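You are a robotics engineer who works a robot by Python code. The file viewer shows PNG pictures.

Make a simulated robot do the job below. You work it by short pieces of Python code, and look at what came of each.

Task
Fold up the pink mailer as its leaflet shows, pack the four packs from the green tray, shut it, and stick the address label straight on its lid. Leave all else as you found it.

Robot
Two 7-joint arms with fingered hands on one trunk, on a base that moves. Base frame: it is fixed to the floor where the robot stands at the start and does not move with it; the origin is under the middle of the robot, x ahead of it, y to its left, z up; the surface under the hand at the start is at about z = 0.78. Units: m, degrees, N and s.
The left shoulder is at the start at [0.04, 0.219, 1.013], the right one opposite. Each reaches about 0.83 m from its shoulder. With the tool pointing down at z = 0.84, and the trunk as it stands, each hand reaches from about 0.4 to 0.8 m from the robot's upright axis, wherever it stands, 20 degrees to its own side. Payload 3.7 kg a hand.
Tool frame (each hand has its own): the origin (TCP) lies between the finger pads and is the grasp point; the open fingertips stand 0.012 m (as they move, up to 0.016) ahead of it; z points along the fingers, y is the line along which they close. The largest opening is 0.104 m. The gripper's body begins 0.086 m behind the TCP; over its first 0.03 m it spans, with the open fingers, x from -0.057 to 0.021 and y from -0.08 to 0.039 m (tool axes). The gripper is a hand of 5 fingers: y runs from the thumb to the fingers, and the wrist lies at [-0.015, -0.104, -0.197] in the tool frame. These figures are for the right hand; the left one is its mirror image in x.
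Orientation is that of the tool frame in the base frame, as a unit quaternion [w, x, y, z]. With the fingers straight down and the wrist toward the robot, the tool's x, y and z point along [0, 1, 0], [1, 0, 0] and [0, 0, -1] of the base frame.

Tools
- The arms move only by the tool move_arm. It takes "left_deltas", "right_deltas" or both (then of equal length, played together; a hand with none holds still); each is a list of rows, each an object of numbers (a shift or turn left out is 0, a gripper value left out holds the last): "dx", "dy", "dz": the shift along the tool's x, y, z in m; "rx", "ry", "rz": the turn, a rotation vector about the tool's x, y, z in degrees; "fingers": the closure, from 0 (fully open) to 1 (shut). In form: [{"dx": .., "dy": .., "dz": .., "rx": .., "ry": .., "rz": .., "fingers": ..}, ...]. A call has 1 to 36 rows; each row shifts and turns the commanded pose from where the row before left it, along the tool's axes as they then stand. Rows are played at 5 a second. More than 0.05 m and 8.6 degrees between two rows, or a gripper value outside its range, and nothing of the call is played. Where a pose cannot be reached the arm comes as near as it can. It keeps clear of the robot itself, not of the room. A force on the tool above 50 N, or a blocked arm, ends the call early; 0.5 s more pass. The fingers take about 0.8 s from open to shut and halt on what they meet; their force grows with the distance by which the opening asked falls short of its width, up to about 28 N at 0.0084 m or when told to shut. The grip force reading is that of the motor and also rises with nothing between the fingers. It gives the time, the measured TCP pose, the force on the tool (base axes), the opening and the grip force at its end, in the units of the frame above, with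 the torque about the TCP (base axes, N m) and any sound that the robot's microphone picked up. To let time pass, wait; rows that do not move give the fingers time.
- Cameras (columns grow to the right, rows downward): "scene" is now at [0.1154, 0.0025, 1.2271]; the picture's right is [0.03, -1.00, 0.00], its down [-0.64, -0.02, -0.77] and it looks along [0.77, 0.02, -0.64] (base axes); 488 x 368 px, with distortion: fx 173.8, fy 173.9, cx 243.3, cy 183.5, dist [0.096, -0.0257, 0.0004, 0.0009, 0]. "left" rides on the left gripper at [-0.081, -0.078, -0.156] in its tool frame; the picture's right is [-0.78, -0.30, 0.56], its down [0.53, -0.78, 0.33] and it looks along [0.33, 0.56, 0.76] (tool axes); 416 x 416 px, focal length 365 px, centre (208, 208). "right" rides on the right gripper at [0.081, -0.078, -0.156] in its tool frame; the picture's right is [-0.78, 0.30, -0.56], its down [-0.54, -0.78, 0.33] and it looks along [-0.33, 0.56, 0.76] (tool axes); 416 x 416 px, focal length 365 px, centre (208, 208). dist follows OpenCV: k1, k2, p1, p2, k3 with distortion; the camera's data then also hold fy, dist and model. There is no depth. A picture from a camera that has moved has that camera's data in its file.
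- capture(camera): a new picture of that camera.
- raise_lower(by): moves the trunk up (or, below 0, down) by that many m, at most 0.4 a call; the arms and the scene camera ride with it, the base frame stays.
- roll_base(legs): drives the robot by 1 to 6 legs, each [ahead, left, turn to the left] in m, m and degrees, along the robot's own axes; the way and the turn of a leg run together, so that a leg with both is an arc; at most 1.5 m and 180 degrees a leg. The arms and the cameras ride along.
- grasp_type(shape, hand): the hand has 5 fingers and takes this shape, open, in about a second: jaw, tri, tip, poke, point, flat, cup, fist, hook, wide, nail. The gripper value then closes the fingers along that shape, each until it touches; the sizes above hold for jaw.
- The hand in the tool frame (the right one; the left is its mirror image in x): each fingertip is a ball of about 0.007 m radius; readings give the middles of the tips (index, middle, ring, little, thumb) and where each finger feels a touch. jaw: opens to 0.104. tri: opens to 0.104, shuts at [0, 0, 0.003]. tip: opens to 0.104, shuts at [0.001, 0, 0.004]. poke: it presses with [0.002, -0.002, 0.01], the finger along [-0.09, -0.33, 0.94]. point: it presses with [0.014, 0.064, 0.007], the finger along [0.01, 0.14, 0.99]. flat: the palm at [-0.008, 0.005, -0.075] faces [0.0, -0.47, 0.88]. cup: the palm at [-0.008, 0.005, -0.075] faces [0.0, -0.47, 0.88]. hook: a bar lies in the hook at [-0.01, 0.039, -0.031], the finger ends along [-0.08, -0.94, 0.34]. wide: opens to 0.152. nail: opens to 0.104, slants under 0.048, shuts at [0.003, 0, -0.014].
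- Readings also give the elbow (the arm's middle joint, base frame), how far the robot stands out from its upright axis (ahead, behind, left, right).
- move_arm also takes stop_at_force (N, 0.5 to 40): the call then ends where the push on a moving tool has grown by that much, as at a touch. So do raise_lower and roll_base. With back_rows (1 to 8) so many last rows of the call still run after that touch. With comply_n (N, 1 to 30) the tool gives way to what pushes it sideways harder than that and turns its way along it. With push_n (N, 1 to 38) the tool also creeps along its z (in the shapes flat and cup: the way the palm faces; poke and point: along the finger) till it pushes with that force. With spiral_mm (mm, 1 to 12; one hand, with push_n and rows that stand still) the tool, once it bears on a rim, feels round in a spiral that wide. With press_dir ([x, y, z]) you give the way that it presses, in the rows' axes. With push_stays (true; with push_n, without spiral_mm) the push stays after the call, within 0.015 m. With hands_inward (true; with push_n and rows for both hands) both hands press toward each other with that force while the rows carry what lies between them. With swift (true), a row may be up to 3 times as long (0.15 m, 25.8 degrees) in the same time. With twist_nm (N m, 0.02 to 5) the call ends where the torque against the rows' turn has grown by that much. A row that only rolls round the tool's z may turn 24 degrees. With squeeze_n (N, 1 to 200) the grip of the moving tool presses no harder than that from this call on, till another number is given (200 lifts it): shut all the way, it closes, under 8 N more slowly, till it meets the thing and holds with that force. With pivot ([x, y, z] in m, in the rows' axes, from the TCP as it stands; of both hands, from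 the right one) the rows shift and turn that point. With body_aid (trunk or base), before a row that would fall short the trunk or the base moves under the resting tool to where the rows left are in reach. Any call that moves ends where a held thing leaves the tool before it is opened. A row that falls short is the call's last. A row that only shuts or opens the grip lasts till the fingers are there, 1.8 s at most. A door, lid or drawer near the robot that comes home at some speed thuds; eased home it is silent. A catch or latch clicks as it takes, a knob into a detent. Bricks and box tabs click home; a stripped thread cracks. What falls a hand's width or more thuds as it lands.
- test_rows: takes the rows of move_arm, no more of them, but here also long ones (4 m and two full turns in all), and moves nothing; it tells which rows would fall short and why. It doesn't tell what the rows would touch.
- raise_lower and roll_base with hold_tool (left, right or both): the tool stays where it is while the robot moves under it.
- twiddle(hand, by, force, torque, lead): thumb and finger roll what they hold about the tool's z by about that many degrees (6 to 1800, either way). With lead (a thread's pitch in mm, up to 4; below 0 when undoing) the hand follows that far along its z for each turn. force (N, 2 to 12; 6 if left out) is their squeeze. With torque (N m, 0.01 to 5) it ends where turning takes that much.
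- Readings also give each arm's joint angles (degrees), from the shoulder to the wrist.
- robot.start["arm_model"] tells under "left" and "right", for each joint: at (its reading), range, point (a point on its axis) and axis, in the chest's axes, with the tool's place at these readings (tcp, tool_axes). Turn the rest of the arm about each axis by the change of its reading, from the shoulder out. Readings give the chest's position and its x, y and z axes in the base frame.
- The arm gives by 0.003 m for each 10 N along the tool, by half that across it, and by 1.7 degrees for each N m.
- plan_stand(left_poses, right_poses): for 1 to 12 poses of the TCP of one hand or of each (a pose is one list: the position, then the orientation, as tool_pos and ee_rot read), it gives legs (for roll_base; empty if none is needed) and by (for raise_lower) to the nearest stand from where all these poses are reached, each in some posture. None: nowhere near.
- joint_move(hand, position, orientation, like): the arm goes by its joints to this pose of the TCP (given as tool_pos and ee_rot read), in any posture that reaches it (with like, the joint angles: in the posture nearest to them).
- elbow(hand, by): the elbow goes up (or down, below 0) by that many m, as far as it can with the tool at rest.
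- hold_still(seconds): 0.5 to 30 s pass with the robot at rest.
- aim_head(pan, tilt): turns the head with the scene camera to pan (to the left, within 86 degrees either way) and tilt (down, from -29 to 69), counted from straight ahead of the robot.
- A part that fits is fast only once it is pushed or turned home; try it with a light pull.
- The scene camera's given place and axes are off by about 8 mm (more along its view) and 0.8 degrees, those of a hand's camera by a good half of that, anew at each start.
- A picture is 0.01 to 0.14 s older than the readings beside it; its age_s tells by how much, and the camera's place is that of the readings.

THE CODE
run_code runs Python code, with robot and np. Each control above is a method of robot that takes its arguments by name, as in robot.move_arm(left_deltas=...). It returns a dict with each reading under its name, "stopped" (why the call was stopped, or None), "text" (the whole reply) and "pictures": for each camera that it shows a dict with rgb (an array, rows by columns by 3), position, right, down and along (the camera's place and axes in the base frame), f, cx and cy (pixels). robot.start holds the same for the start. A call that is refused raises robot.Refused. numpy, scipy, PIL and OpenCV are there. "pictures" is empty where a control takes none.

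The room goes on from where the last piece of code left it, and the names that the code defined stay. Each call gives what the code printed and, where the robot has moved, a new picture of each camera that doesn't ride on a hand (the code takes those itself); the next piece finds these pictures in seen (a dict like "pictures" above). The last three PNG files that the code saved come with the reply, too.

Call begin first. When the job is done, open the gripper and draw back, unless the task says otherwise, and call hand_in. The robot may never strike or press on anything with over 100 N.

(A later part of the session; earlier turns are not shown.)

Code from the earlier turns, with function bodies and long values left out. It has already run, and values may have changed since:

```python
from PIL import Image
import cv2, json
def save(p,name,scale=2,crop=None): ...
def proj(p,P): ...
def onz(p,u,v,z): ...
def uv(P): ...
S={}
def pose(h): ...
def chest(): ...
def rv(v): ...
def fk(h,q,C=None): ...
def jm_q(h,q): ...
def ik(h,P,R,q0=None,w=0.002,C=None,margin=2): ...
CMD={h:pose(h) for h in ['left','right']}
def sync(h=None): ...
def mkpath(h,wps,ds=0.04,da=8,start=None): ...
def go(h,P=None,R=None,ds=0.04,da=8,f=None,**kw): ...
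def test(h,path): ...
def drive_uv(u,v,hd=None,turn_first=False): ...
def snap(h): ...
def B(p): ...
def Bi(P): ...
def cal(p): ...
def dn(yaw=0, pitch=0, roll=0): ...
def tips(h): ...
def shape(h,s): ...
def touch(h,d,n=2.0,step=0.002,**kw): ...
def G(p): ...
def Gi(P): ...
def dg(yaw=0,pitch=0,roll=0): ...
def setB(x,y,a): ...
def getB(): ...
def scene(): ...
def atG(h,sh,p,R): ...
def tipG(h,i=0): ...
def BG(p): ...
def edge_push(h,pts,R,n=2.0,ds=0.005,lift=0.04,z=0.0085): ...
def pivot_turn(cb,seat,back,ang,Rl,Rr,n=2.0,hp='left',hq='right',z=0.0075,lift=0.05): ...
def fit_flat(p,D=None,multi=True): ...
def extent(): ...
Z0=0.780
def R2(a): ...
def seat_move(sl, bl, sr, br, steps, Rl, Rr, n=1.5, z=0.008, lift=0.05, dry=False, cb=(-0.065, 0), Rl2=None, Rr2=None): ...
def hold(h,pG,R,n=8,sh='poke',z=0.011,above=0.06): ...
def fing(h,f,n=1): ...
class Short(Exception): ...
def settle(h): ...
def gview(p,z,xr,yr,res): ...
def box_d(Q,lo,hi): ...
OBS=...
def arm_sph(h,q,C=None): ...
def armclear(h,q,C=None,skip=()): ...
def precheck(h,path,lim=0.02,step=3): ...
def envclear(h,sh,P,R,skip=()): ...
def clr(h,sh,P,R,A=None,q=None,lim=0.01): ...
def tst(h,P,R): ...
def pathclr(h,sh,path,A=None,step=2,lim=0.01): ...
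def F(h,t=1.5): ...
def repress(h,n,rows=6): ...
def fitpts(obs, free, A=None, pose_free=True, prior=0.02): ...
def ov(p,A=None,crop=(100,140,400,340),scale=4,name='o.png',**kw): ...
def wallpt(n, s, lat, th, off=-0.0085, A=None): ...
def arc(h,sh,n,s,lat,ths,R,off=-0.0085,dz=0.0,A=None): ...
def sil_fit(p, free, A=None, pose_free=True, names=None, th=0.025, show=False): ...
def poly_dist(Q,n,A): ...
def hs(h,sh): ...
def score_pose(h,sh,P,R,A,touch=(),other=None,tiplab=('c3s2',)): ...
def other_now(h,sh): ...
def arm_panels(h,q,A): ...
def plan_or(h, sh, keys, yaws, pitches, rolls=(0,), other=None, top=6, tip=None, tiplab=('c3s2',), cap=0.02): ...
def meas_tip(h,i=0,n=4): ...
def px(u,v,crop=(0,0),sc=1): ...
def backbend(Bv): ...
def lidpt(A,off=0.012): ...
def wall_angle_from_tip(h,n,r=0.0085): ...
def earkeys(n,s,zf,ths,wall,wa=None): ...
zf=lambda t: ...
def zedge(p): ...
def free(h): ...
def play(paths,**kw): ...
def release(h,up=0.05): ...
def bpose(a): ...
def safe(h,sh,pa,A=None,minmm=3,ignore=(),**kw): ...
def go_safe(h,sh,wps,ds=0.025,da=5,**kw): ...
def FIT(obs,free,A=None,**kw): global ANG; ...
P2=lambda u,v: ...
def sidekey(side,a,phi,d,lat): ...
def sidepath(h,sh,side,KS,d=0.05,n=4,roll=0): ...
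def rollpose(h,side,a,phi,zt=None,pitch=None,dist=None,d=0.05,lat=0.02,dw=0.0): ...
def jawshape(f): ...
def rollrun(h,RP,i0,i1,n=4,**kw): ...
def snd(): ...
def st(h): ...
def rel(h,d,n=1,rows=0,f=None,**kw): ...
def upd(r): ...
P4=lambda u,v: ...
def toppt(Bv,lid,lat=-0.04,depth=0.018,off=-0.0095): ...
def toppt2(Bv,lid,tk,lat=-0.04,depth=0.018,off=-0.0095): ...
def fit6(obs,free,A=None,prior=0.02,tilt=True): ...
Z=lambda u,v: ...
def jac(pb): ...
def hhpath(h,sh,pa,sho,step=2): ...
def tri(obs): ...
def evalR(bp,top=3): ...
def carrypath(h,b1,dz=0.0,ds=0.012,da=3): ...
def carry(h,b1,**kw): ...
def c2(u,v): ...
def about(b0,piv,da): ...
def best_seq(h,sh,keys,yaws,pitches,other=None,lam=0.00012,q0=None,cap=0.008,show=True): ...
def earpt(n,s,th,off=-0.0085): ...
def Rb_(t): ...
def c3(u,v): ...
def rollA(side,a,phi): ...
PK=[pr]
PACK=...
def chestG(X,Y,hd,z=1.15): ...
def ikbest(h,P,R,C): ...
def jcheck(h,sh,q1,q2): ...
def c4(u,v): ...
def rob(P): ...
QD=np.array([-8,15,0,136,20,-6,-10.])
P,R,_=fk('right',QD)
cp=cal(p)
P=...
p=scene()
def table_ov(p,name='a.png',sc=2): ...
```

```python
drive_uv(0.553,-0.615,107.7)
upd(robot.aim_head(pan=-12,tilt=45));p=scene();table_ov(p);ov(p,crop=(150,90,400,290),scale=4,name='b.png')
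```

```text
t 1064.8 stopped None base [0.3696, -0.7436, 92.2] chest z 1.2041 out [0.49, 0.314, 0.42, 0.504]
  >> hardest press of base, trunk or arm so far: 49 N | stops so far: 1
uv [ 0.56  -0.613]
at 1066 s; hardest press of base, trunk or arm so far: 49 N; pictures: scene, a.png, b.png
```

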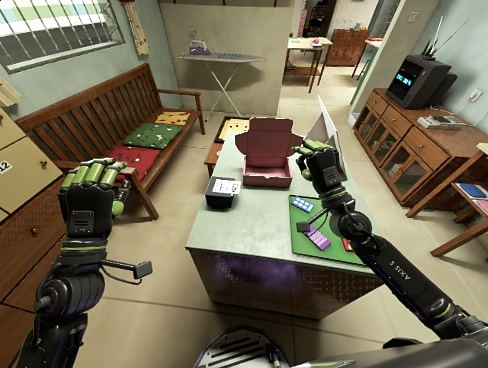

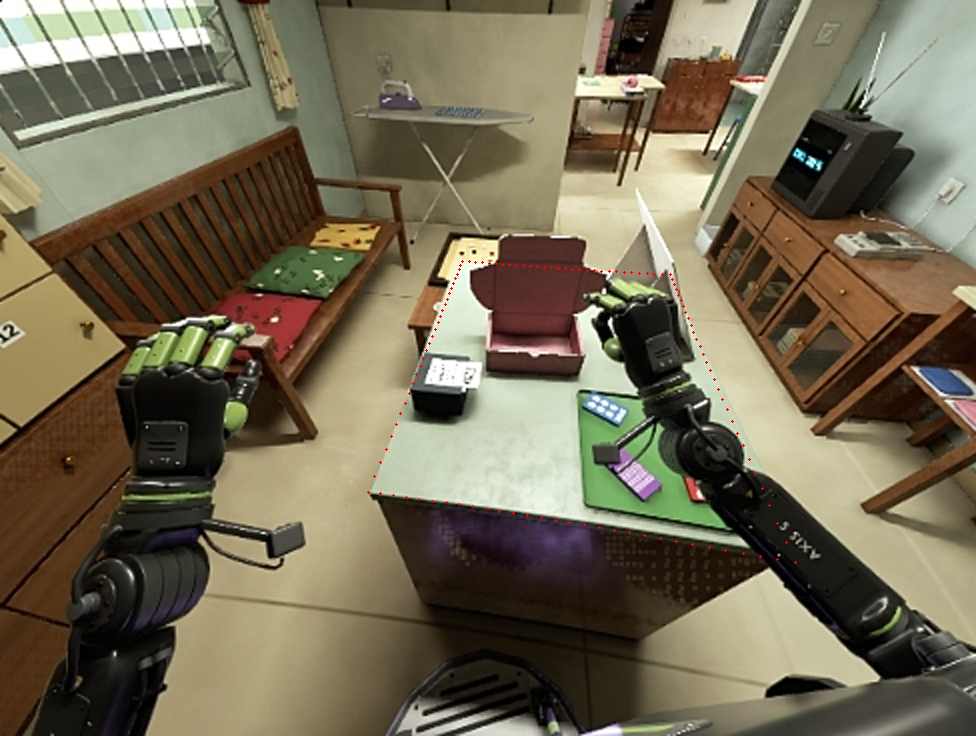

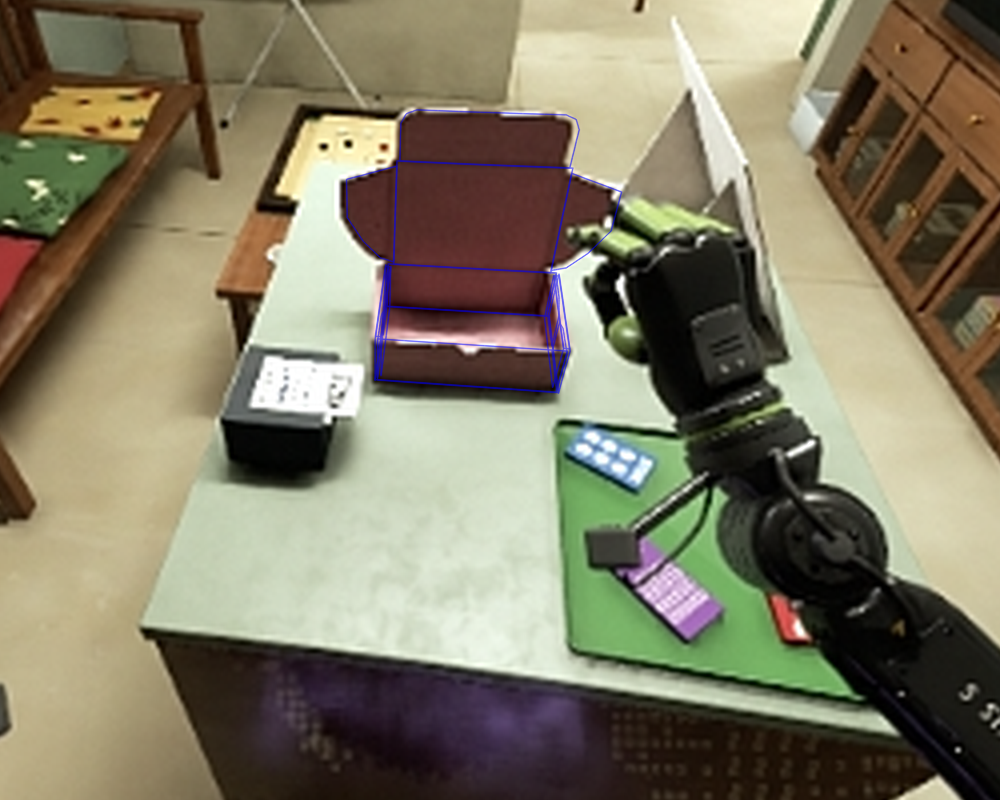

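```python
tgt=uv(G([-0.025,-0.903,0]));drive_uv(*tgt)
upd(robot.raise_lower(by=-0.09));sync()
shape('right','jaw');sync('right');upd(robot.move_arm(right_deltas=[{'fingers':0.25}]*2,squeeze_n=8))
OBS['tray']=([0.075,-0.555,0],[0.345,-0.255,0.016])
jr=jawshape(0.25)
wps=[(G([0.17,-0.45,0.22]),dg(85,35)),(G([0.19,-0.46,0.13]),dg(75,5))]
pa=mkpath('right',wps,ds=0.03,da=6);print(test('right',pa)[:300],precheck('right',pa)[0],precheck('right',pa)[1][-1][1].round())
print(S['right_joint angles'],S['left_joint angles'],Gi(pose('left')[0]))
```

```text
t 1067.4 stopped None base [0.3753, -0.716, 92.0] chest z 1.2038 out [0.492, 0.314, 0.42, 0.504]
  >> hardest press of base, trunk or arm so far: 49 N | stops so far: 1
uv [ 0.558 -0.585]
right hand would fall short: row 4, 5, 6, 7, 8, 9, 10, 11 (row 4: joint 4 at its end (1 is at the shoulder); short by 0.016 m and 6.0 degrees; the last pose is in reach with the trunk moved by 0.1 m; with body_aid the robot looks for a place from which the rows are in reach)
right fingertips at the  (0.152, 'tray', 5) [-39.  94.  34. 143.  49. -87.  94.]
[-6.2, 40.9, -5.6, 131.5, -77.3, -18.7, 103.9] [-7.9, 25.2, -5.4, 136.0, -56.7, -10.3, 70.3] [-0.36362519 -0.53970855  0.2635    ]
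at 1072 s; hardest press of base, trunk or arm so far: 49 N; pictures: scene
```

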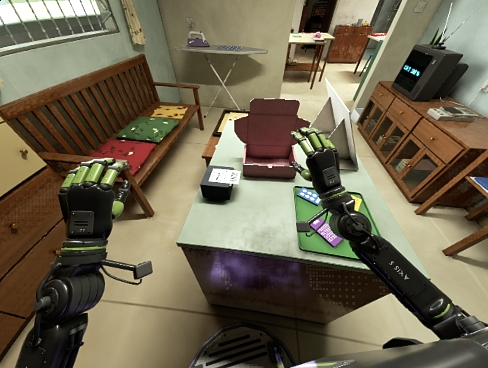

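```python
cpos,cR=chest();print(Gi(cpos))
def mid_ik(h,P,R,C,q0):
    q,e1,e2=ik(h,P,R,q0=q0,C=C,w=0.01,margin=3);return q,e1,e2
for dz in (0,0.04,0.08):
    C=(cpos+[0,0,dz],cR);print('chest',(cpos[2]+dz).round(3))
    for k,v in PACK.items():
        for z in (0.014,0.07):
            q,e1,e2=mid_ik('right',G([*v['c'],z]),dg(v['yaw'],0),C,[50,30,-60,100,30,-60,30]);print('  ',k,z,'%.0f/%.0f'%(e1*1000,e2),q.round().tolist())
    for y in (-0.045,0.055):
        q,e1,e2=mid_ik('right',B([0,y,0.02]),dn(180,0),C,[60,10,-70,50,50,-60,30]);print('   box',y,'%.0f/%.0f'%(e1*1000,e2),q.round().tolist())
```

```text
[-0.02453547 -0.90315431  0.3336    ]
chest 1.114
   blue 0.014 0/0 [37.0, 50.0, -41.0, 103.0, 23.0, -96.0, 81.0]
   blue 0.07 0/0 [43.0, 51.0, -39.0, 106.0, 27.0, -103.0, 79.0]
   purple 0.014 0/0 [37.0, 64.0, -59.0, 131.0, 32.0, -112.0, 122.0]
   purple 0.07 0/0 [66.0, 69.0, -79.0, 135.0, 47.0, -112.0, 128.0]
   yellow 0.014 0/0 [32.0, 79.0, -48.0, 104.0, 39.0, -70.0, 83.0]
   yellow 0.07 0/0 [46.0, 83.0, -55.0, 108.0, 46.0, -75.0, 80.0]
   red 0.014 0/0 [48.0, 92.0, -73.0, 91.0, 133.0, -59.0, -92.0]
   red 0.07 0/0 [59.0, 96.0, -75.0, 95.0, 130.0, -67.0, -85.0]
   box -0.045 0/0 [74.0, 10.0, -69.0, 26.0, 44.0, -53.0, 40.0]
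   box 0.055 0/0 [69.0, 28.0, -65.0, 44.0, 45.0, -56.0, 38.0]
chest 1.154
   blue 0.014 0/0 [33.0, 48.0, -42.0, 99.0, 20.0, -91.0, 83.0]
   blue 0.07 0/0 [38.0, 50.0, -40.0, 104.0, 24.0, -98.0, 81.0]
   purple 0.014 0/0 [17.0, 55.0, -41.0, 127.0, 18.0, -112.0, 111.0]
   purple 0.07 0/0 [46.0, 66.0, -65.0, 132.0, 37.0, -112.0, 124.0]
   yellow 0.014 0/0 [30.0, 76.0, -50.0, 101.0, 35.0, -66.0, 86.0]
   yellow 0.07 0/0 [41.0, 81.0, -56.0, 105.0, 42.0, -71.0, 84.0]
   red 0.014 0/0 [36.0, 89.0, -67.0, 88.0, 134.0, -56.0, -96.0]
   red 0.07 0/0 [52.0, 93.0, -75.0, 93.0, 132.0, -61.0, -90.0]
   box -0.045 1/0 [74.0, 2.0, -69.0, 8.0, 48.0, -43.0, 33.0]
   box 0.055 0/0 [67.0, 25.0, -66.0, 38.0, 45.0, -50.0, 37.0]
chest 1.194
   blue 0.014 0/0 [30.0, 46.0, -43.0, 95.0, 16.0, -85.0, 84.0]
   blue 0.07 0/0 [35.0, 49.0, -41.0, 101.0, 21.0, -93.0, 82.0]
   purple 0.014 0/0 [11.0, 51.0, -39.0, 122.0, 11.0, -107.0, 109.0]
   purple 0.07 0/0 [25.0, 60.0, -48.0, 129.0, 24.0, -112.0, 116.0]
   yellow 0.014 0/0 [27.0, 72.0, -52.0, 96.0, 31.0, -63.0, 88.0]
   yellow 0.07 0/0 [31.0, 77.0, -49.0, 102.0, 37.0, -68.0, 85.0]
   red 0.014 0/0 [14.0, 83.0, -45.0, 83.0, 131.0, -55.0, -98.0]
   red 0.07 0/0 [42.0, 90.0, -70.0, 89.0, 134.0, -57.0, -95.0]
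   box -0.045 8/2 [69.0, 2.0, -58.0, 7.0, 36.0, -38.0, 34.0]
   box 0.055 0/0 [65.0, 20.0, -67.0, 28.0, 46.0, -43.0, 34.0]
at 1072 s; hardest press of base, trunk or arm so far: 49 N; pictures: none, as the robot has not moved
```

```python
P,R=G([0.17,-0.35,0.13]),dg(68,0)
q2,e1,e2=ik('right',P,R,q0=[50,55,-45,108,35,-100,70],w=0.01,margin=5);print(q2.round(),e1,e2)
q1=np.array(S['right_joint angles']);jcheck('right',jr,q1,q2);print([armclear('right',q1+(q2-q1)*t) for t in (0.25,0.5,0.75,1)])
jm_q('right',q2);sync('right');print(S['right_joint angles'],S['right_fingertips'],S['right_finger_gap'])
pr=snap('right');p=scene();save(pr,'a.png',2)
```

```text
[  46.   65.  -39.  120.   42. -102.   78.] 2.0399621586853616e-06 0.0005770578366875459
{} [[0.05, -0.32, 0.28], [0.08, -0.27, 0.23], [0.12, -0.28, 0.17]]
[(0.097, 'tray'), (0.101, 'tray'), (0.134, 'tray'), (0.179, 'tray')]
[46.1, 65.4, -38.5, 120.3, 42.4, -102.4, 78.0] [[0.0058, 0.046, 0.004], [-0.0109, 0.0454, 0.0032], [-0.028, 0.0459, -0.0001], [-0.0428, 0.0475, -0.0148], [0.0002, -0.0469, 0.0027]] 0.0785
at 1076 s; hardest press of base, trunk or arm so far: 49 N; pictures: scene, a.png
```

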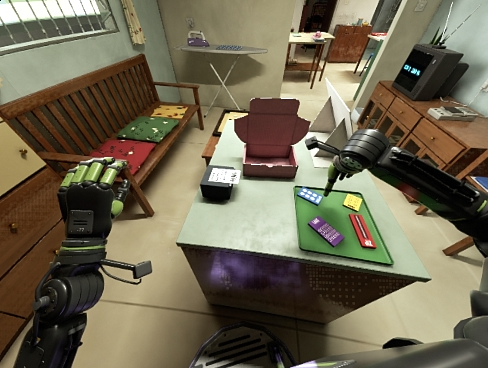

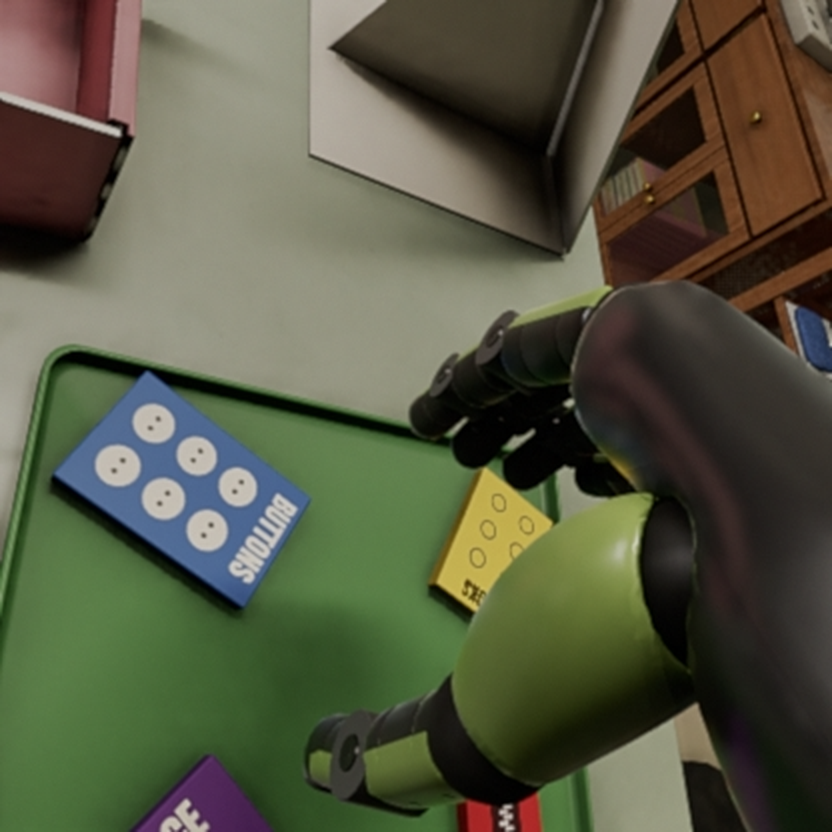

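```python
pr1=pr
go_safe('right',jr,[(G([0.16,-0.40,0.11]),dg(55,0))]);pr2=snap('right');save(pr2,'a.png',2)
c1=cal(pr1)
for z in (0.012,0.014,0.016):
    print(z,[Gi(onz(c1,*P2(*u),Z0+z))[:2].round(4).tolist() for u in [(148,371),(311,501),(243,605),(54,474)]])
print('box corner',Bi(onz(c1,*P2(88,238),Z0+0.001)).round(4),Bi(onz(c1,*P2(122,131),Z0+0.073)).round(4))
ims=[gview(cal(q_),0.014,(0.06,0.38),(-0.57,-0.23),0.0006) for q_ in (PK[0],pr1,pr2)]
save(np.hstack(ims),'c.png',1)
```

```text
0.012 [[0.1248, -0.2549], [0.1984, -0.298], [0.1712, -0.3435], [0.0979, -0.3027]]
0.014 [[0.1244, -0.2559], [0.1974, -0.2987], [0.1705, -0.3438], [0.0977, -0.3033]]
0.016 [[0.124, -0.2568], [0.1965, -0.2993], [0.1697, -0.3441], [0.0974, -0.3039]]
box corner [0.0663 0.1175 0.001 ] [0.0682 0.1143 0.073 ]
at 1077 s; hardest press of base, trunk or arm so far: 49 N; pictures: scene, a.png, c.png
```

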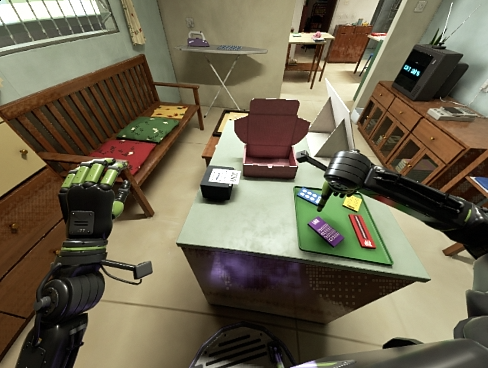

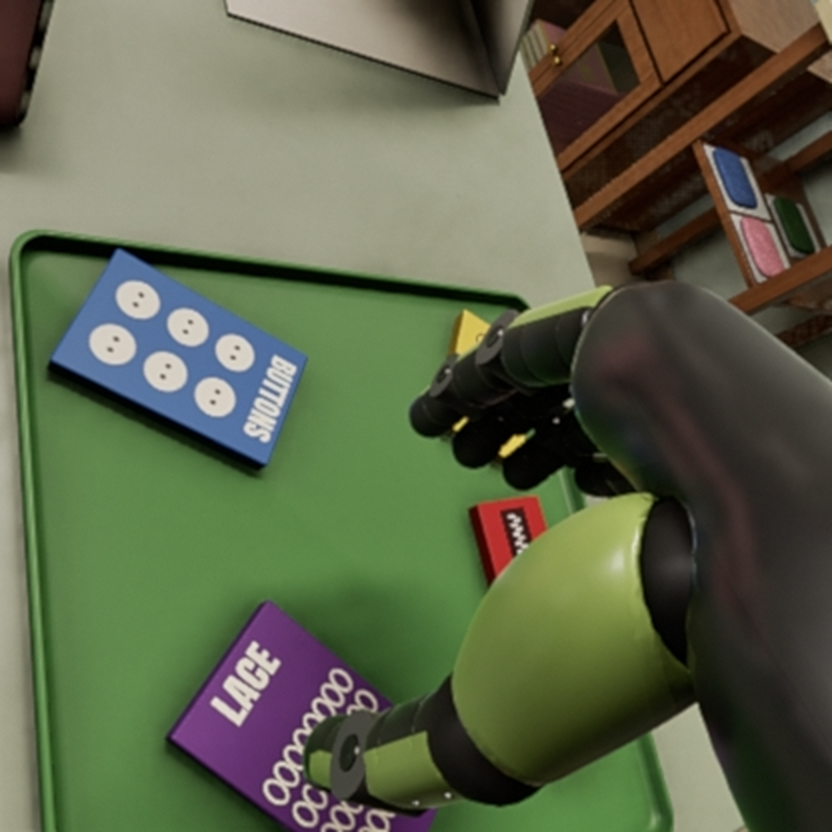

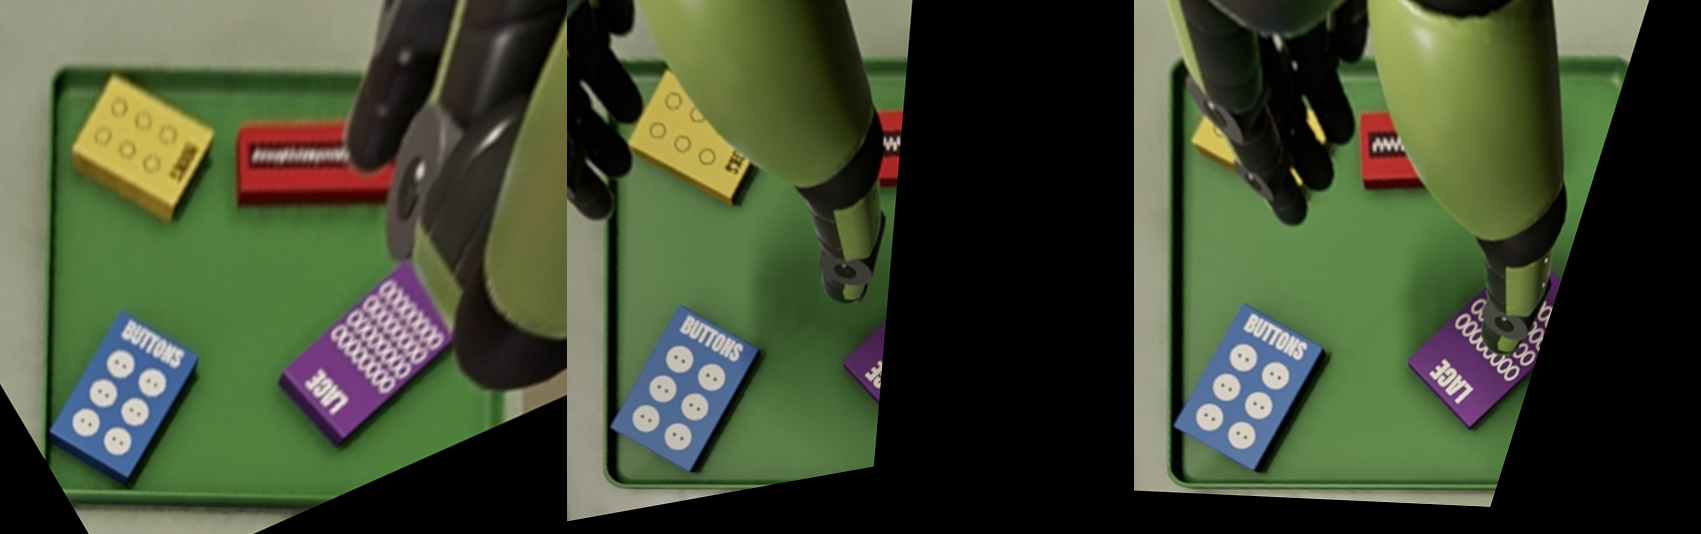

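```python
PACK['blue'].update(c=(0.1475,-0.3004),yaw=59.3);PACK['purple'].update(c=(0.178,-0.450));PACK['yellow'].update(c=(0.302,-0.310));PACK['red'].update(c=(0.296,-0.428))
b=getB();setB(b[0]+0.001,b[1]+0.008,b[2])
def fopen(w,m=0.005): return float(np.clip((0.0595-(w/2+0.006+m))/0.052,0,1))
def pickpose(k,z,sx=0.0):
    v=PACK[k];R=dg(v['yaw'],0);return G([*v['c'],z])+R@[sx,0.0003,0],R
def drawpack(p,k,name='a.png',z=0.014):
    v=PACK[k];c=cal(p);im=cv2.resize(p['rgb'],None,fx=2,fy=2,interpolation=cv2.INTER_CUBIC).copy();R=dg(v['yaw'],0)
    P=np.array([G([*v['c'],z])+R@[a*v['l']/2,b*v['w']/2,0] for a,b in((1,1),(1,-1),(-1,-1),(-1,1))]);U=(proj(c,P)+.5)*2-.5
    cv2.polylines(im,[U.round().astype(np.int32)],True,(255,255,0),1);Image.fromarray(im).save(name)
k='blue';sx=-0.009
fing('right',fopen(PACK[k]['w']),2)
go('right',*pickpose(k,0.06,sx),ds=0.025,quiet=True);go('right',*pickpose(k,0.032,sx),ds=0.015,quiet=True)
pr=snap('right');drawpack(pr,k);print(Gi(tips('right')).round(4),S['right_finger_gap'])
```

```text
[[ 0.1683 -0.2708  0.0287]
 [ 0.1833 -0.2793  0.0279]
 [ 0.1976 -0.2868  0.0317]
 [ 0.2111 -0.2923  0.044 ]
 [ 0.1358 -0.3356  0.0291]] 0.0589
at 1082 s; hardest press of base, trunk or arm so far: 49 N; pictures: scene, a.png
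```

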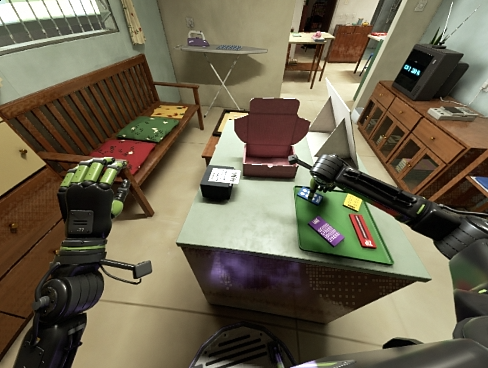

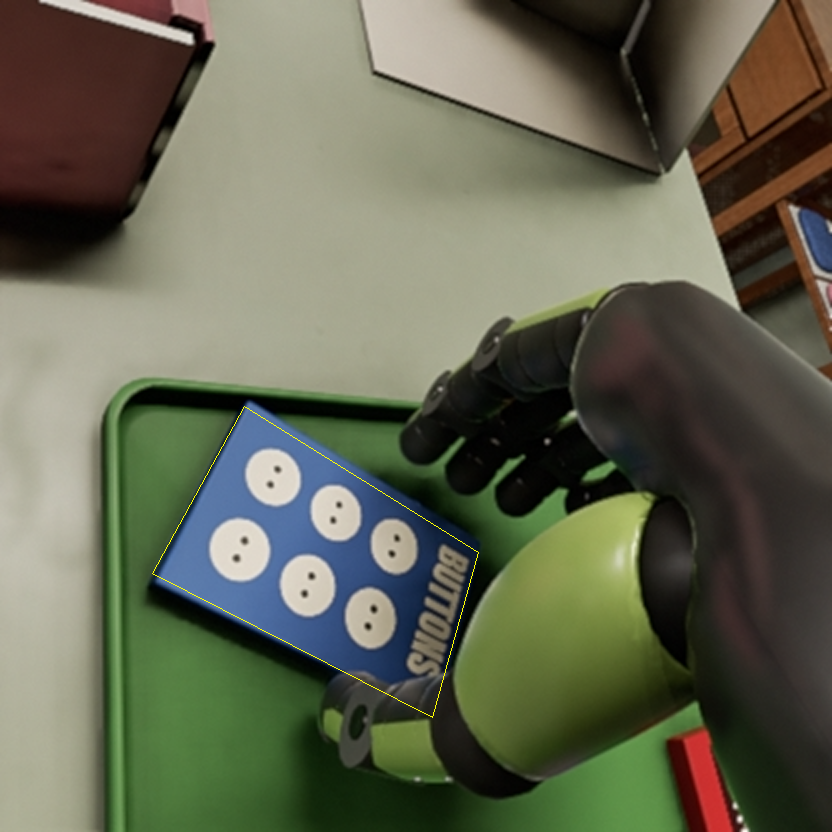

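```python
PACK[k]['w']=0.053
def grab(k,sx=0.0,sq=8):
    fing('right',fopen(PACK[k]['w'],0.006),2);sync('right')
    go('right',*pickpose(k,0.022,sx),ds=0.008,quiet=True)
    touch('right',[0,0,-0.014],n=2.0,step=0.002,quiet=True);sync('right');t=Gi(tips('right'));print('down',t[[0,1,4],2].round(4),S['right_ft_force'],S['stopped'] is not None,S.get('right_touch'))
    go('right',CMD['right'][0]+[0,0,0.0008],None,quiet=True)
    f0=fopen(PACK[k]['w'],0.006)
    upd(robot.move_arm(right_deltas=[{'fingers':f0+0.07},{'fingers':f0+0.14},{'fingers':min(1,f0+0.3)},{'fingers':min(1,f0+0.3)}],squeeze_n=sq));print('gap',S['right_finger_gap'],S['right_grip_force'],S['right_ft_force'],S.get('right_touch'))
    print(Gi(tips('right'))[[0,1,4]].round(4))
grab(k,sx)
go('right',CMD['right'][0]+[0,0,0.03],None,ds=0.008,quiet=True);print(S['right_finger_gap'],S['right_grip_force'])
pr=snap('right');save(pr,'a.png',2);print(S['right_mean force'])
```

```text
down [0.0115 0.0114 0.0129] [0.3, -0.3, 0.3] True [None, [-0.0067, 0.0387, 0.0121], None, None, None]
gap 0.0493 7.6 [0.0, 0.1, -0.1] [[0.006, 0.0272, 0.0037], [-0.0109, 0.0268, 0.0042], [-0.0287, 0.0264, 0.0038], None, [0.0012, -0.0286, 0.0033]]
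[[ 0.1671 -0.274   0.0134]
 [ 0.1818 -0.2818  0.0137]
 [ 0.1384 -0.3331  0.0143]]
0.049 7.5
[-0.26, -0.11, -0.25]
at 1089 s; hardest press of base, trunk or arm so far: 49 N; pictures: scene, a.png
```

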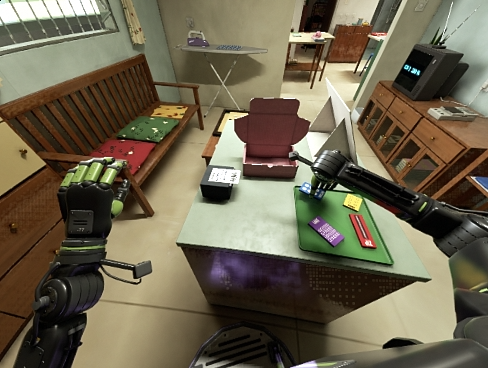

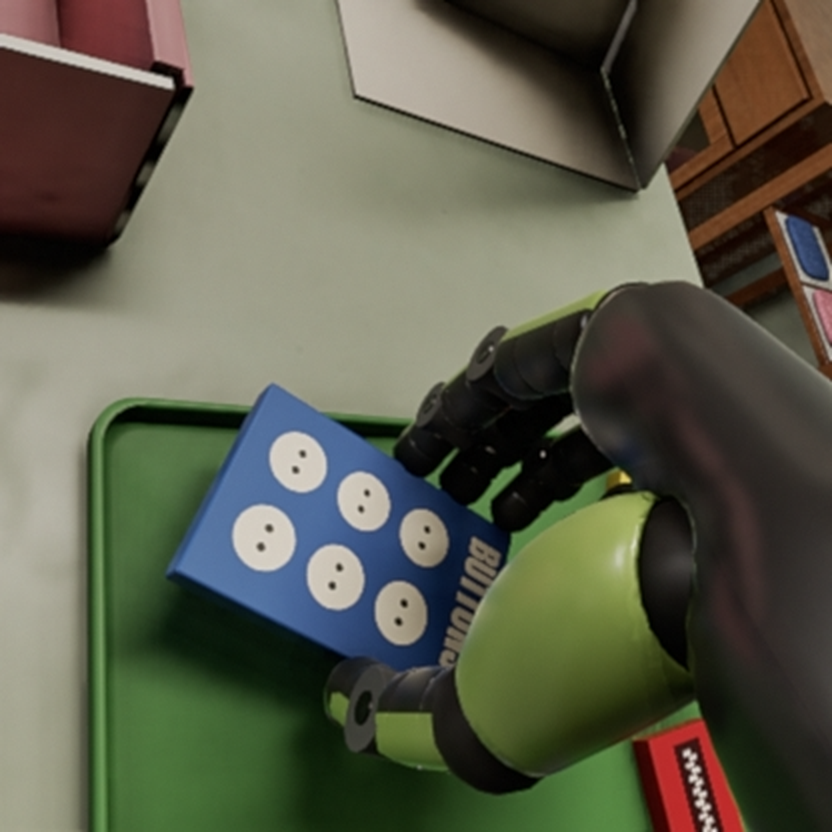

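```python
def placepose(x,y,z,sx=0.0,dyaw=0):
    R=dn(180+dyaw,0);return B([x,y,z])+R@[sx,0,0],R
jg=jawshape(0.5)
go('right',CMD['right'][0]+[0,0,0.06],None,ds=0.02,quiet=True)
wps=[(G([0.04,-0.24,0.112]),dg(85,0)),placepose(0.003,-0.052,0.112,sx)]
pa=mkpath('right',wps+[placepose(0.003,-0.052,0.018,sx)],ds=0.025,da=5);print(test('right',pa)[:200],precheck('right',pa)[0],precheck('right',pa)[1][-1][1].round(),pathclr('right',jawshape(0.38),pa,lim=0.02))
```

```text
every row is in reach
right fingertips at the last pose, as now bent (base frame): [[0.582, 0.062, 0.792], [0.598, 0.059, 0.792], [0.614, 0.053, 0.795], [0.628, 0.046, 0.808], [0.57, -0.002, 0.793]] (0.079, 'disp', 16) [ 73.   8. -56.  21.  35. -53.  35.] {'lid': (19, 'c1s0', 14), 'floor': (4, 'c1s2', 16), 'F': (18, 'c4s0', 16), 'B': (16, 'c1s0', 16), 'table': (6, 'c1s2', 16)}
at 1090 s; hardest press of base, trunk or arm so far: 49 N; pictures: scene
```

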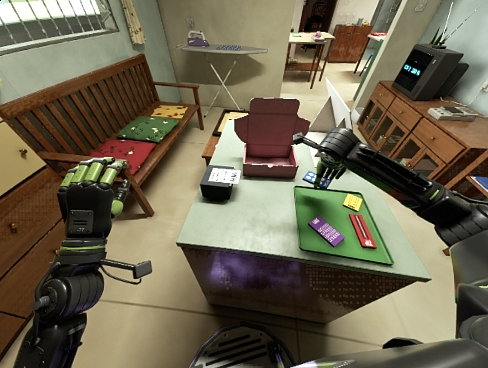

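```python
go_safe('right',jg,wps,ds=0.025,da=5);print(S['right_finger_gap'],S['right_joint angles'])
pr=snap('right');ov(pr,crop=None,scale=2,name='a.png')
```

```text
0.0486 [78.2, 13.0, -54.5, 35.2, 35.2, -67.5, 35.8]
at 1094 s; hardest press of base, trunk or arm so far: 49 N; pictures: scene, a.png
```

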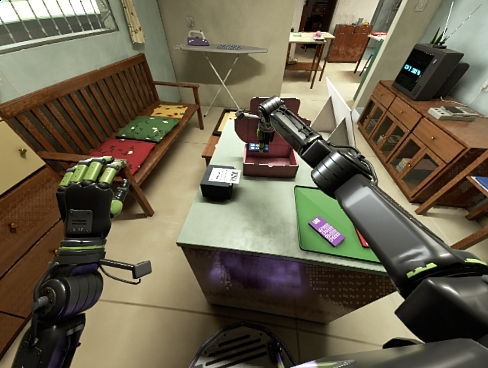

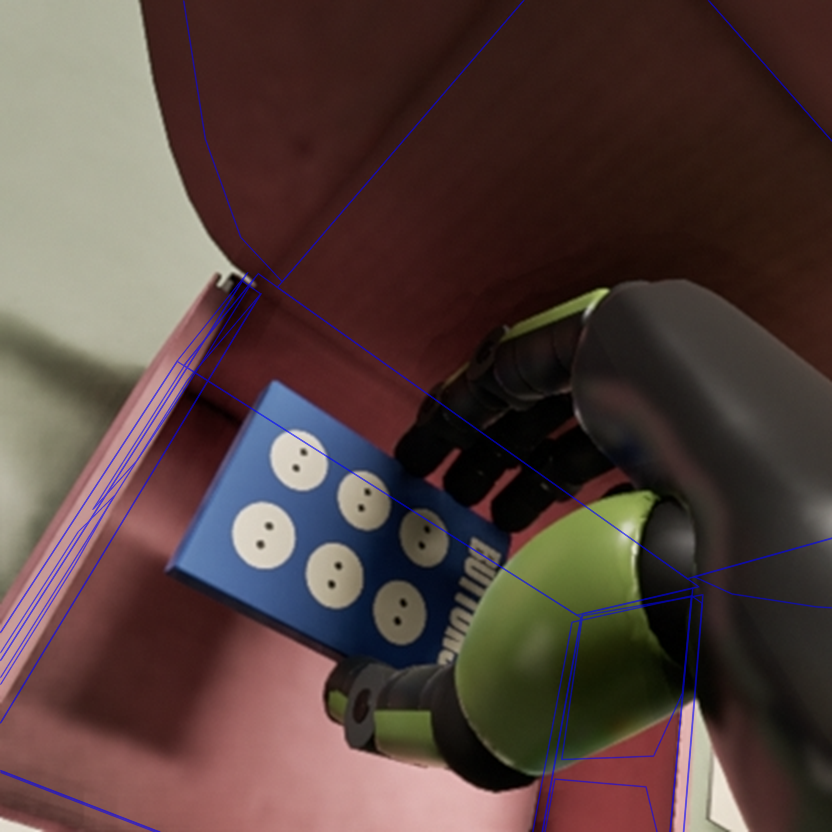

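```python
c2_=cal(pr);c1=cal(pr1)
obs=[(c2_,'sR',(-0.075,-0.188),P2(219,274)),(c2_,'lid',(-0.1455,-0.1045),P2(256,287)),(c1,'floor',(0.0755,0.1165),P2(88,238)),(c1,'F',(0.1455,0.112),P2(120,131))]
FIT(obs,[])
ov(pr,crop=None,scale=2,name='a.png')
```

```text
pose [-0.0268, -0.1303, 274.9543] {} res [2.8 2.1 0.  2.8]
at 1094 s; hardest press of base, trunk or arm so far: 49 N; pictures: a.png
```

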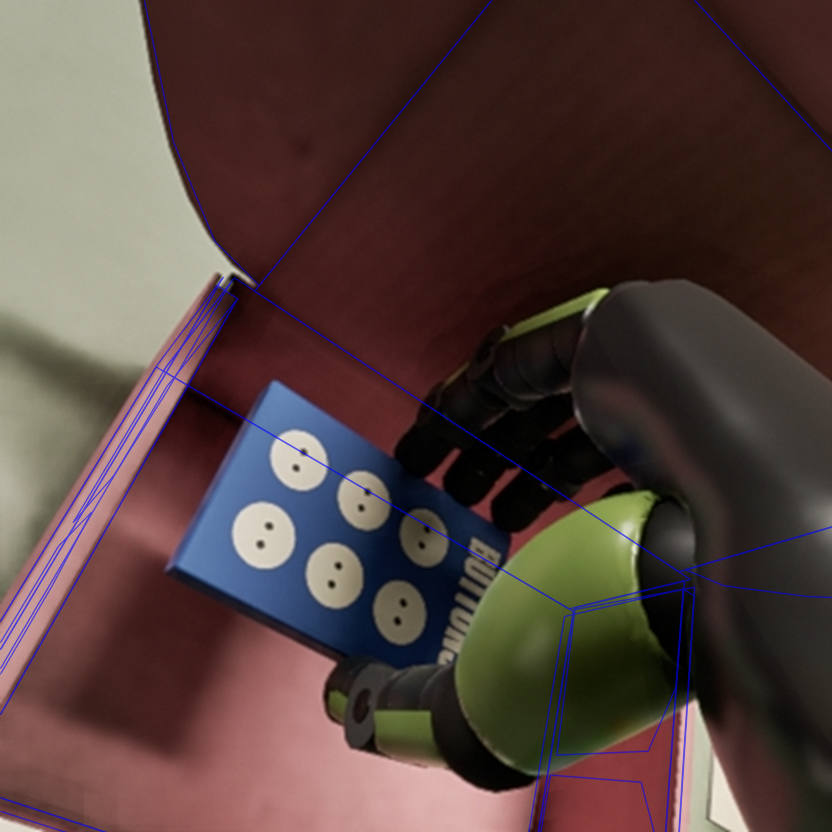

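```python
def put(k,x,y,zb,sx=0.0,dyaw=0):
    go('right',*placepose(x,y,0.10,sx,dyaw),ds=0.02,quiet=True)
    go('right',*placepose(x,y,zb+0.022,sx,dyaw),ds=0.015,quiet=True)
    touch('right',[0,0,-0.014],n=1.5,step=0.002,quiet=True);sync('right');print('down',Bi(tips('right'))[[0,1,4]].round(4),S['right_ft_force'],S['stopped'] is not None,S['right_finger_gap'])
    f=fopen(PACK[k]['w'],0.006)
    upd(robot.move_arm(right_deltas=[{'fingers':f+0.08},{'fingers':f+0.03},{'fingers':f},{'fingers':f}]));sync('right');print(S['right_finger_gap'],S.get('right_touch'))
    go('right',CMD['right'][0]+[0,0,0.02],None,ds=0.008,quiet=True)
    go('right',*placepose(x,y,0.105,sx,dyaw),ds=0.025,quiet=True)
put('blue',0.0,-0.053,0.003,sx)
pr=snap('right');ov(pr,crop=None,scale=2,name='a.png')
```

```text
down [[-0.032  -0.0483  0.0134]
 [-0.0337 -0.0319  0.0126]
 [ 0.0325 -0.0432  0.0132]] [0.2, -0.1, 1.3] True 0.0486
0.0629 None
at 1102 s; hardest press of base, trunk or arm so far: 49 N; pictures: scene, a.png
```

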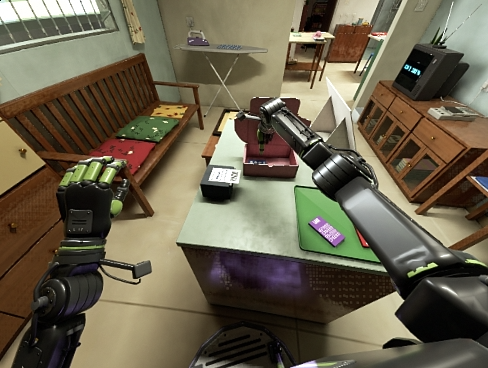

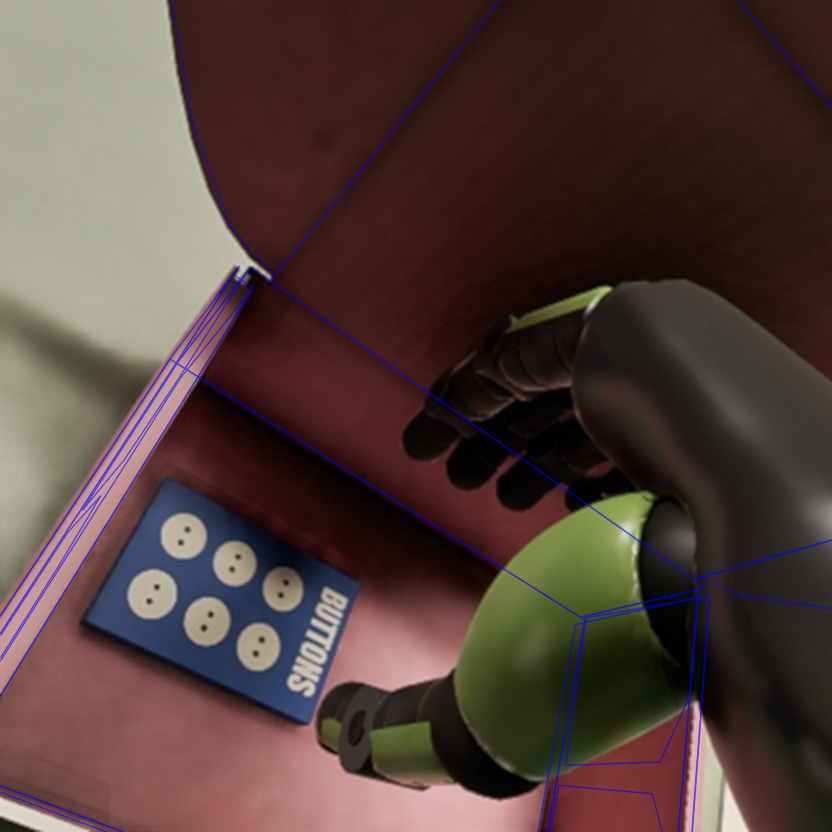

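```python
c=cal(pr);print([Bi(onz(c,*P2(*u),Z0+0.014))[:2].round(4).tolist() for u in [(169,477),(359,581),(305,722),(83,621)]])
k='purple';sx=0.012
wps=[(G([0.04,-0.25,0.11]),dg(85,0)),(G([0.14,-0.38,0.075]),dg(58,0)),pickpose(k,0.05,sx),pickpose(k,0.032,sx)]
pa=mkpath('right',wps,ds=0.025,da=5);print(test('right',pa)[:300],precheck('right',pa)[0],precheck('right',pa)[1][-1][1].round(),pathclr('right',jawshape(0.4),pa,lim=0.02))
```

```text
[[-0.0268, -0.0938], [-0.0282, -0.0119], [0.0262, -0.0124], [0.0274, -0.0942]]
every row is in reach
right fingertips at the last pose, as now bent (base frame): [[0.74, -0.316, 0.808], [0.747, -0.331, 0.808], [0.755, -0.346, 0.811], [0.762, -0.358, 0.824], [0.672, -0.353, 0.809]] (0.091, 'tray', 17) [  39.   63.  -54.  130.   34. -114.  118.] {'tray': (4, 'c1s2', 17), 'table': (20, 'c1s2', 17)}
at 1102 s; hardest press of base, trunk or arm so far: 49 N; pictures: scene
```

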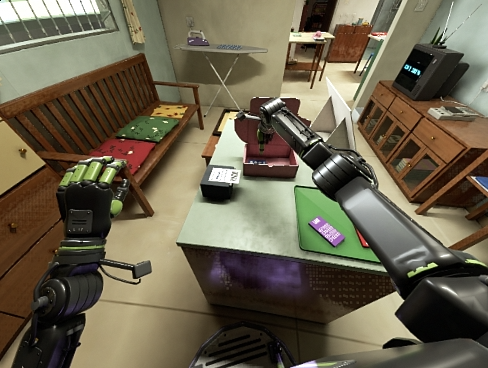

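```python
play({'right':pa},quiet=True);print(S['right_joint angles'])
pr=snap('right');drawpack(pr,k);print(Gi(tips('right'))[[0,1,4]].round(4))
```

```text
[43.1, 64.6, -58.6, 130.6, 36.6, -113.5, 120.0]
[[ 0.1941 -0.4092  0.0287]
 [ 0.2061 -0.4214  0.0287]
 [ 0.1418 -0.4665  0.0296]]
at 1107 s; hardest press of base, trunk or arm so far: 49 N; pictures: scene, a.png
```

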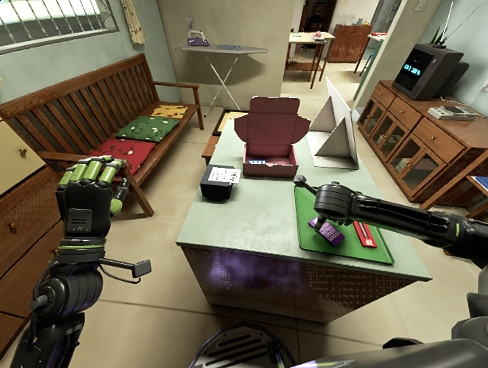

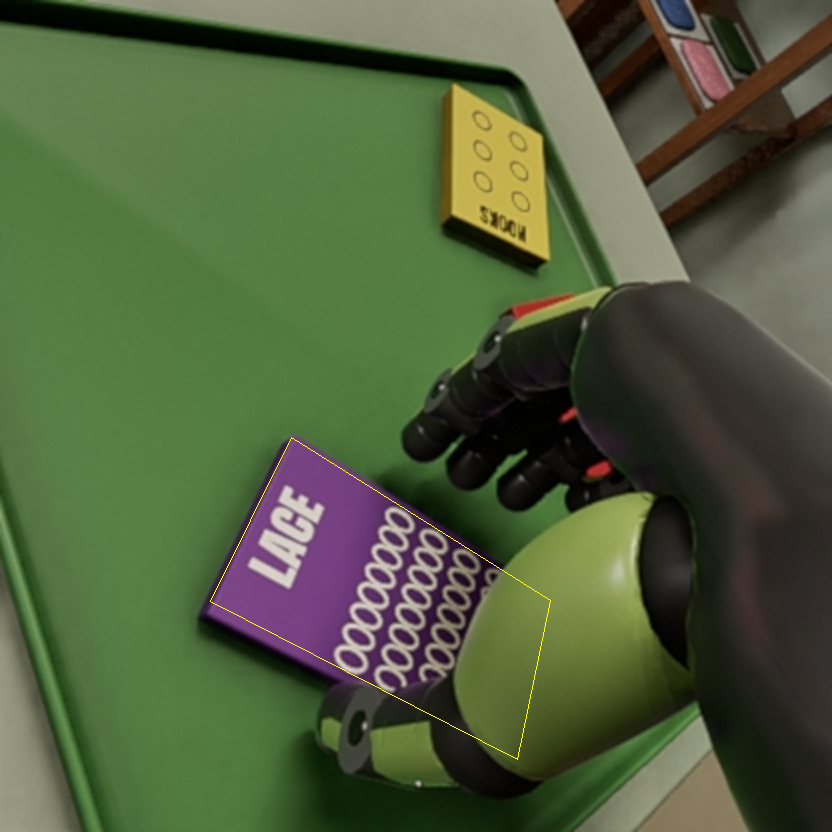

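```python
PACK[k].update(w=0.052,c=(0.1773,-0.4507))
grab(k,sx)
go('right',CMD['right'][0]+[0,0,0.025],None,ds=0.008,quiet=True);print(S['right_finger_gap'],S['right_grip_force'])
pr=snap('right');save(pr,'a.png',2)
wps=[(G([0.14,-0.38,0.075]),dg(58,0)),(G([0.06,-0.28,0.112]),dg(85,0)),placepose(0.0,0.045,0.112,sx)]
pa=mkpath('right',wps+[placepose(0.0,0.045,0.018,sx)],ds=0.025,da=5);print(test('right',pa)[:200],precheck('right',pa)[0],pathclr('right',jawshape(0.38),pa,lim=0.02))
```

```text
down [0.0118 0.0106 0.0122] [-0.2, -0.1, -0.7] True None
gap 0.0499 8.0 [0.3, -0.4, -0.6] [[0.0063, 0.0265, 0.0047], [-0.0105, 0.0267, 0.0037], [-0.0278, 0.0274, 0.0025], None, [0.0004, -0.0267, 0.0039]]
[[ 0.1887 -0.4157  0.0118]
 [ 0.2016 -0.4272  0.0113]
 [ 0.1456 -0.4648  0.0127]]
0.0499 8.2
every row is in reach
right fingertips at the last pose, as now bent (base frame): [[0.651, 0.044, 0.796], [0.668, 0.041, 0.796], [0.684, 0.036, 0.8], [0.698, 0.031, 0.812], [0.642, -0.02, 0.797]] (0.092, 'disp', 20) {'tray': (21, 'c1s2', 0), 'lid': (16, 'c1s0', 18), 'floor': (4, 'c1s2', 20), 'B': (13, 'c1s0', 20), 'rL': (20, 'c3s0', 20), 'iL': (20, 'c3s0', 20), 'table': (6, 'c1s2', 20)}
at 1114 s; hardest press of base, trunk or arm so far: 49 N; pictures: scene, a.png
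```

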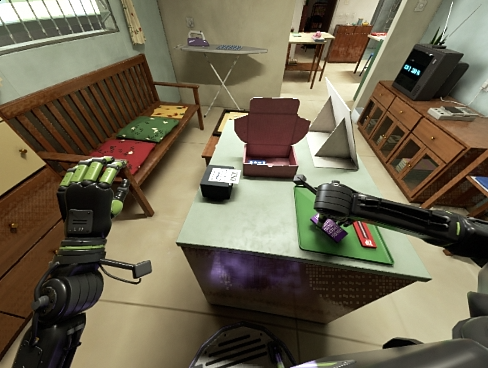

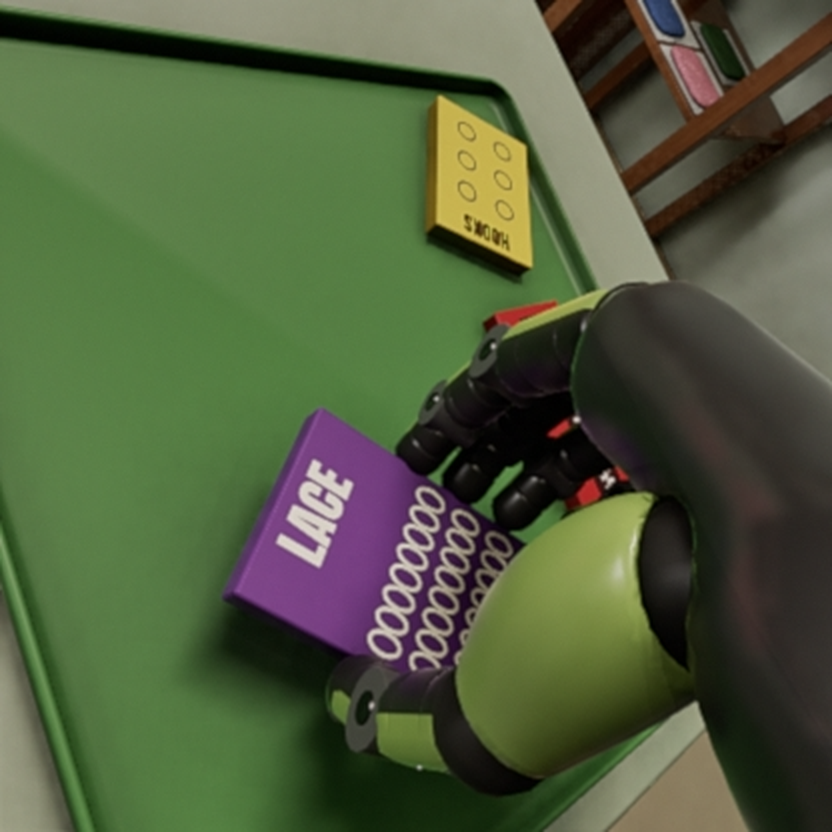

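```python
wps[-1]=placepose(0.0,0.044,0.112,sx)
go_safe('right',jg,wps,ds=0.025,da=5);print(S['right_finger_gap'])
put('purple',0.0,0.044,0.003,sx)
pr=snap('right');ov(pr,crop=None,scale=2,name='a.png')
```

```text
0.0494
down [[-0.0334  0.0287  0.0104]
 [-0.0336  0.0434  0.0112]
 [ 0.0315  0.0327  0.0118]] [-0.1, 0.0, 1.7] True 0.0495
0.0594 None
at 1126 s; hardest press of base, trunk or arm so far: 49 N; pictures: scene, a.png
```

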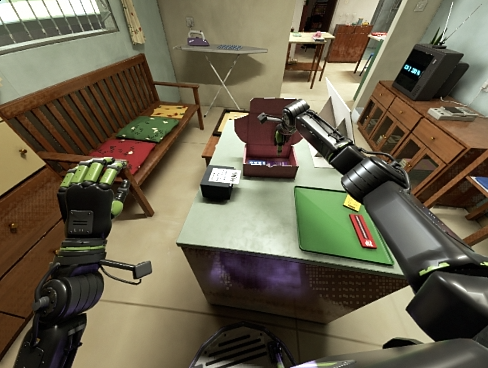

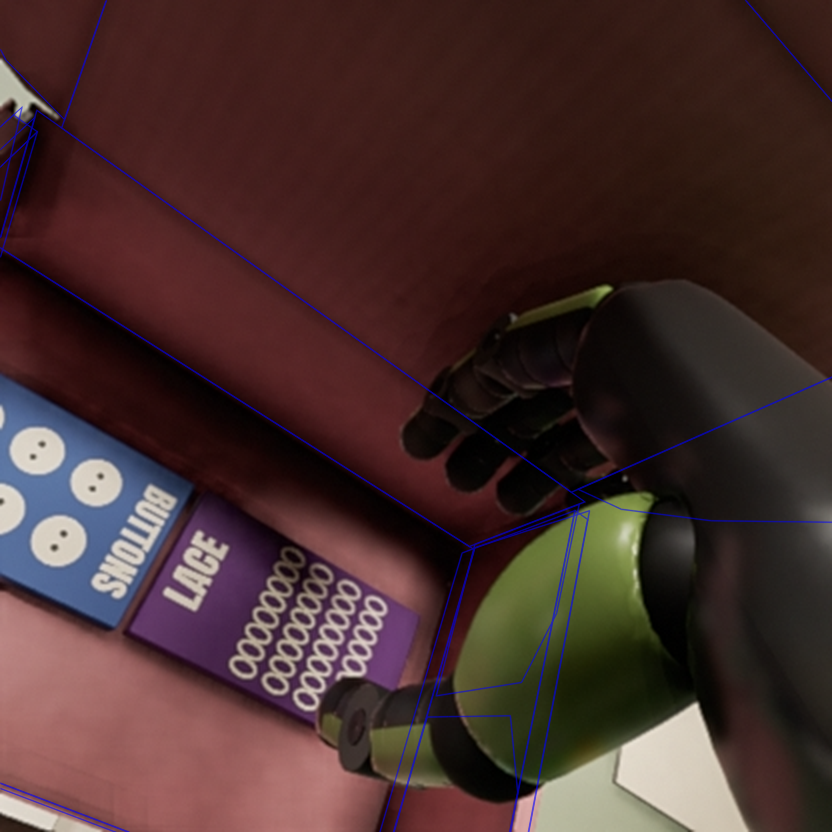

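```python
k='yellow';PACK[k].update(w=0.052,l=0.069,yaw=150.5);sx=0.007
wps=[(G([0.06,-0.27,0.11]),dg(100,0)),(G([0.24,-0.32,0.08]),dg(135,0)),pickpose(k,0.055,sx),pickpose(k,0.034,sx)]
pa=mkpath('right',wps,ds=0.025,da=5);print(test('right',pa)[:300],precheck('right',pa)[0],precheck('right',pa)[1][-1][1].round(),pathclr('right',jawshape(0.4),pa,lim=0.02))
play({'right':pa},quiet=True);print(S['right_joint angles'])
pr=snap('right');drawpack(pr,k);print(Gi(tips('right')).round(4))
```

```text
every row is in reach
right fingertips at the last pose, as now bent (base frame): [[0.837, -0.233, 0.809], [0.85, -0.223, 0.809], [0.862, -0.211, 0.813], [0.872, -0.199, 0.825], [0.892, -0.286, 0.81]] (0.093, 'tray', 19) [ 39.  82. -50.  77. 118. -56. -61.] {'tray': (6, 'c1s2', 19), 'table': (22, 'c1s2', 19)}
[38.0, 81.4, -48.7, 76.8, 117.8, -55.7, -59.9]
[[ 0.2615 -0.3003  0.0281]
 [ 0.2709 -0.2856  0.0277]
 [ 0.2789 -0.2703  0.0325]
 [ 0.2846 -0.2559  0.0442]
 [ 0.3306 -0.3321  0.0295]]
at 1132 s; hardest press of base, trunk or arm so far: 49 N; pictures: scene, a.png
```

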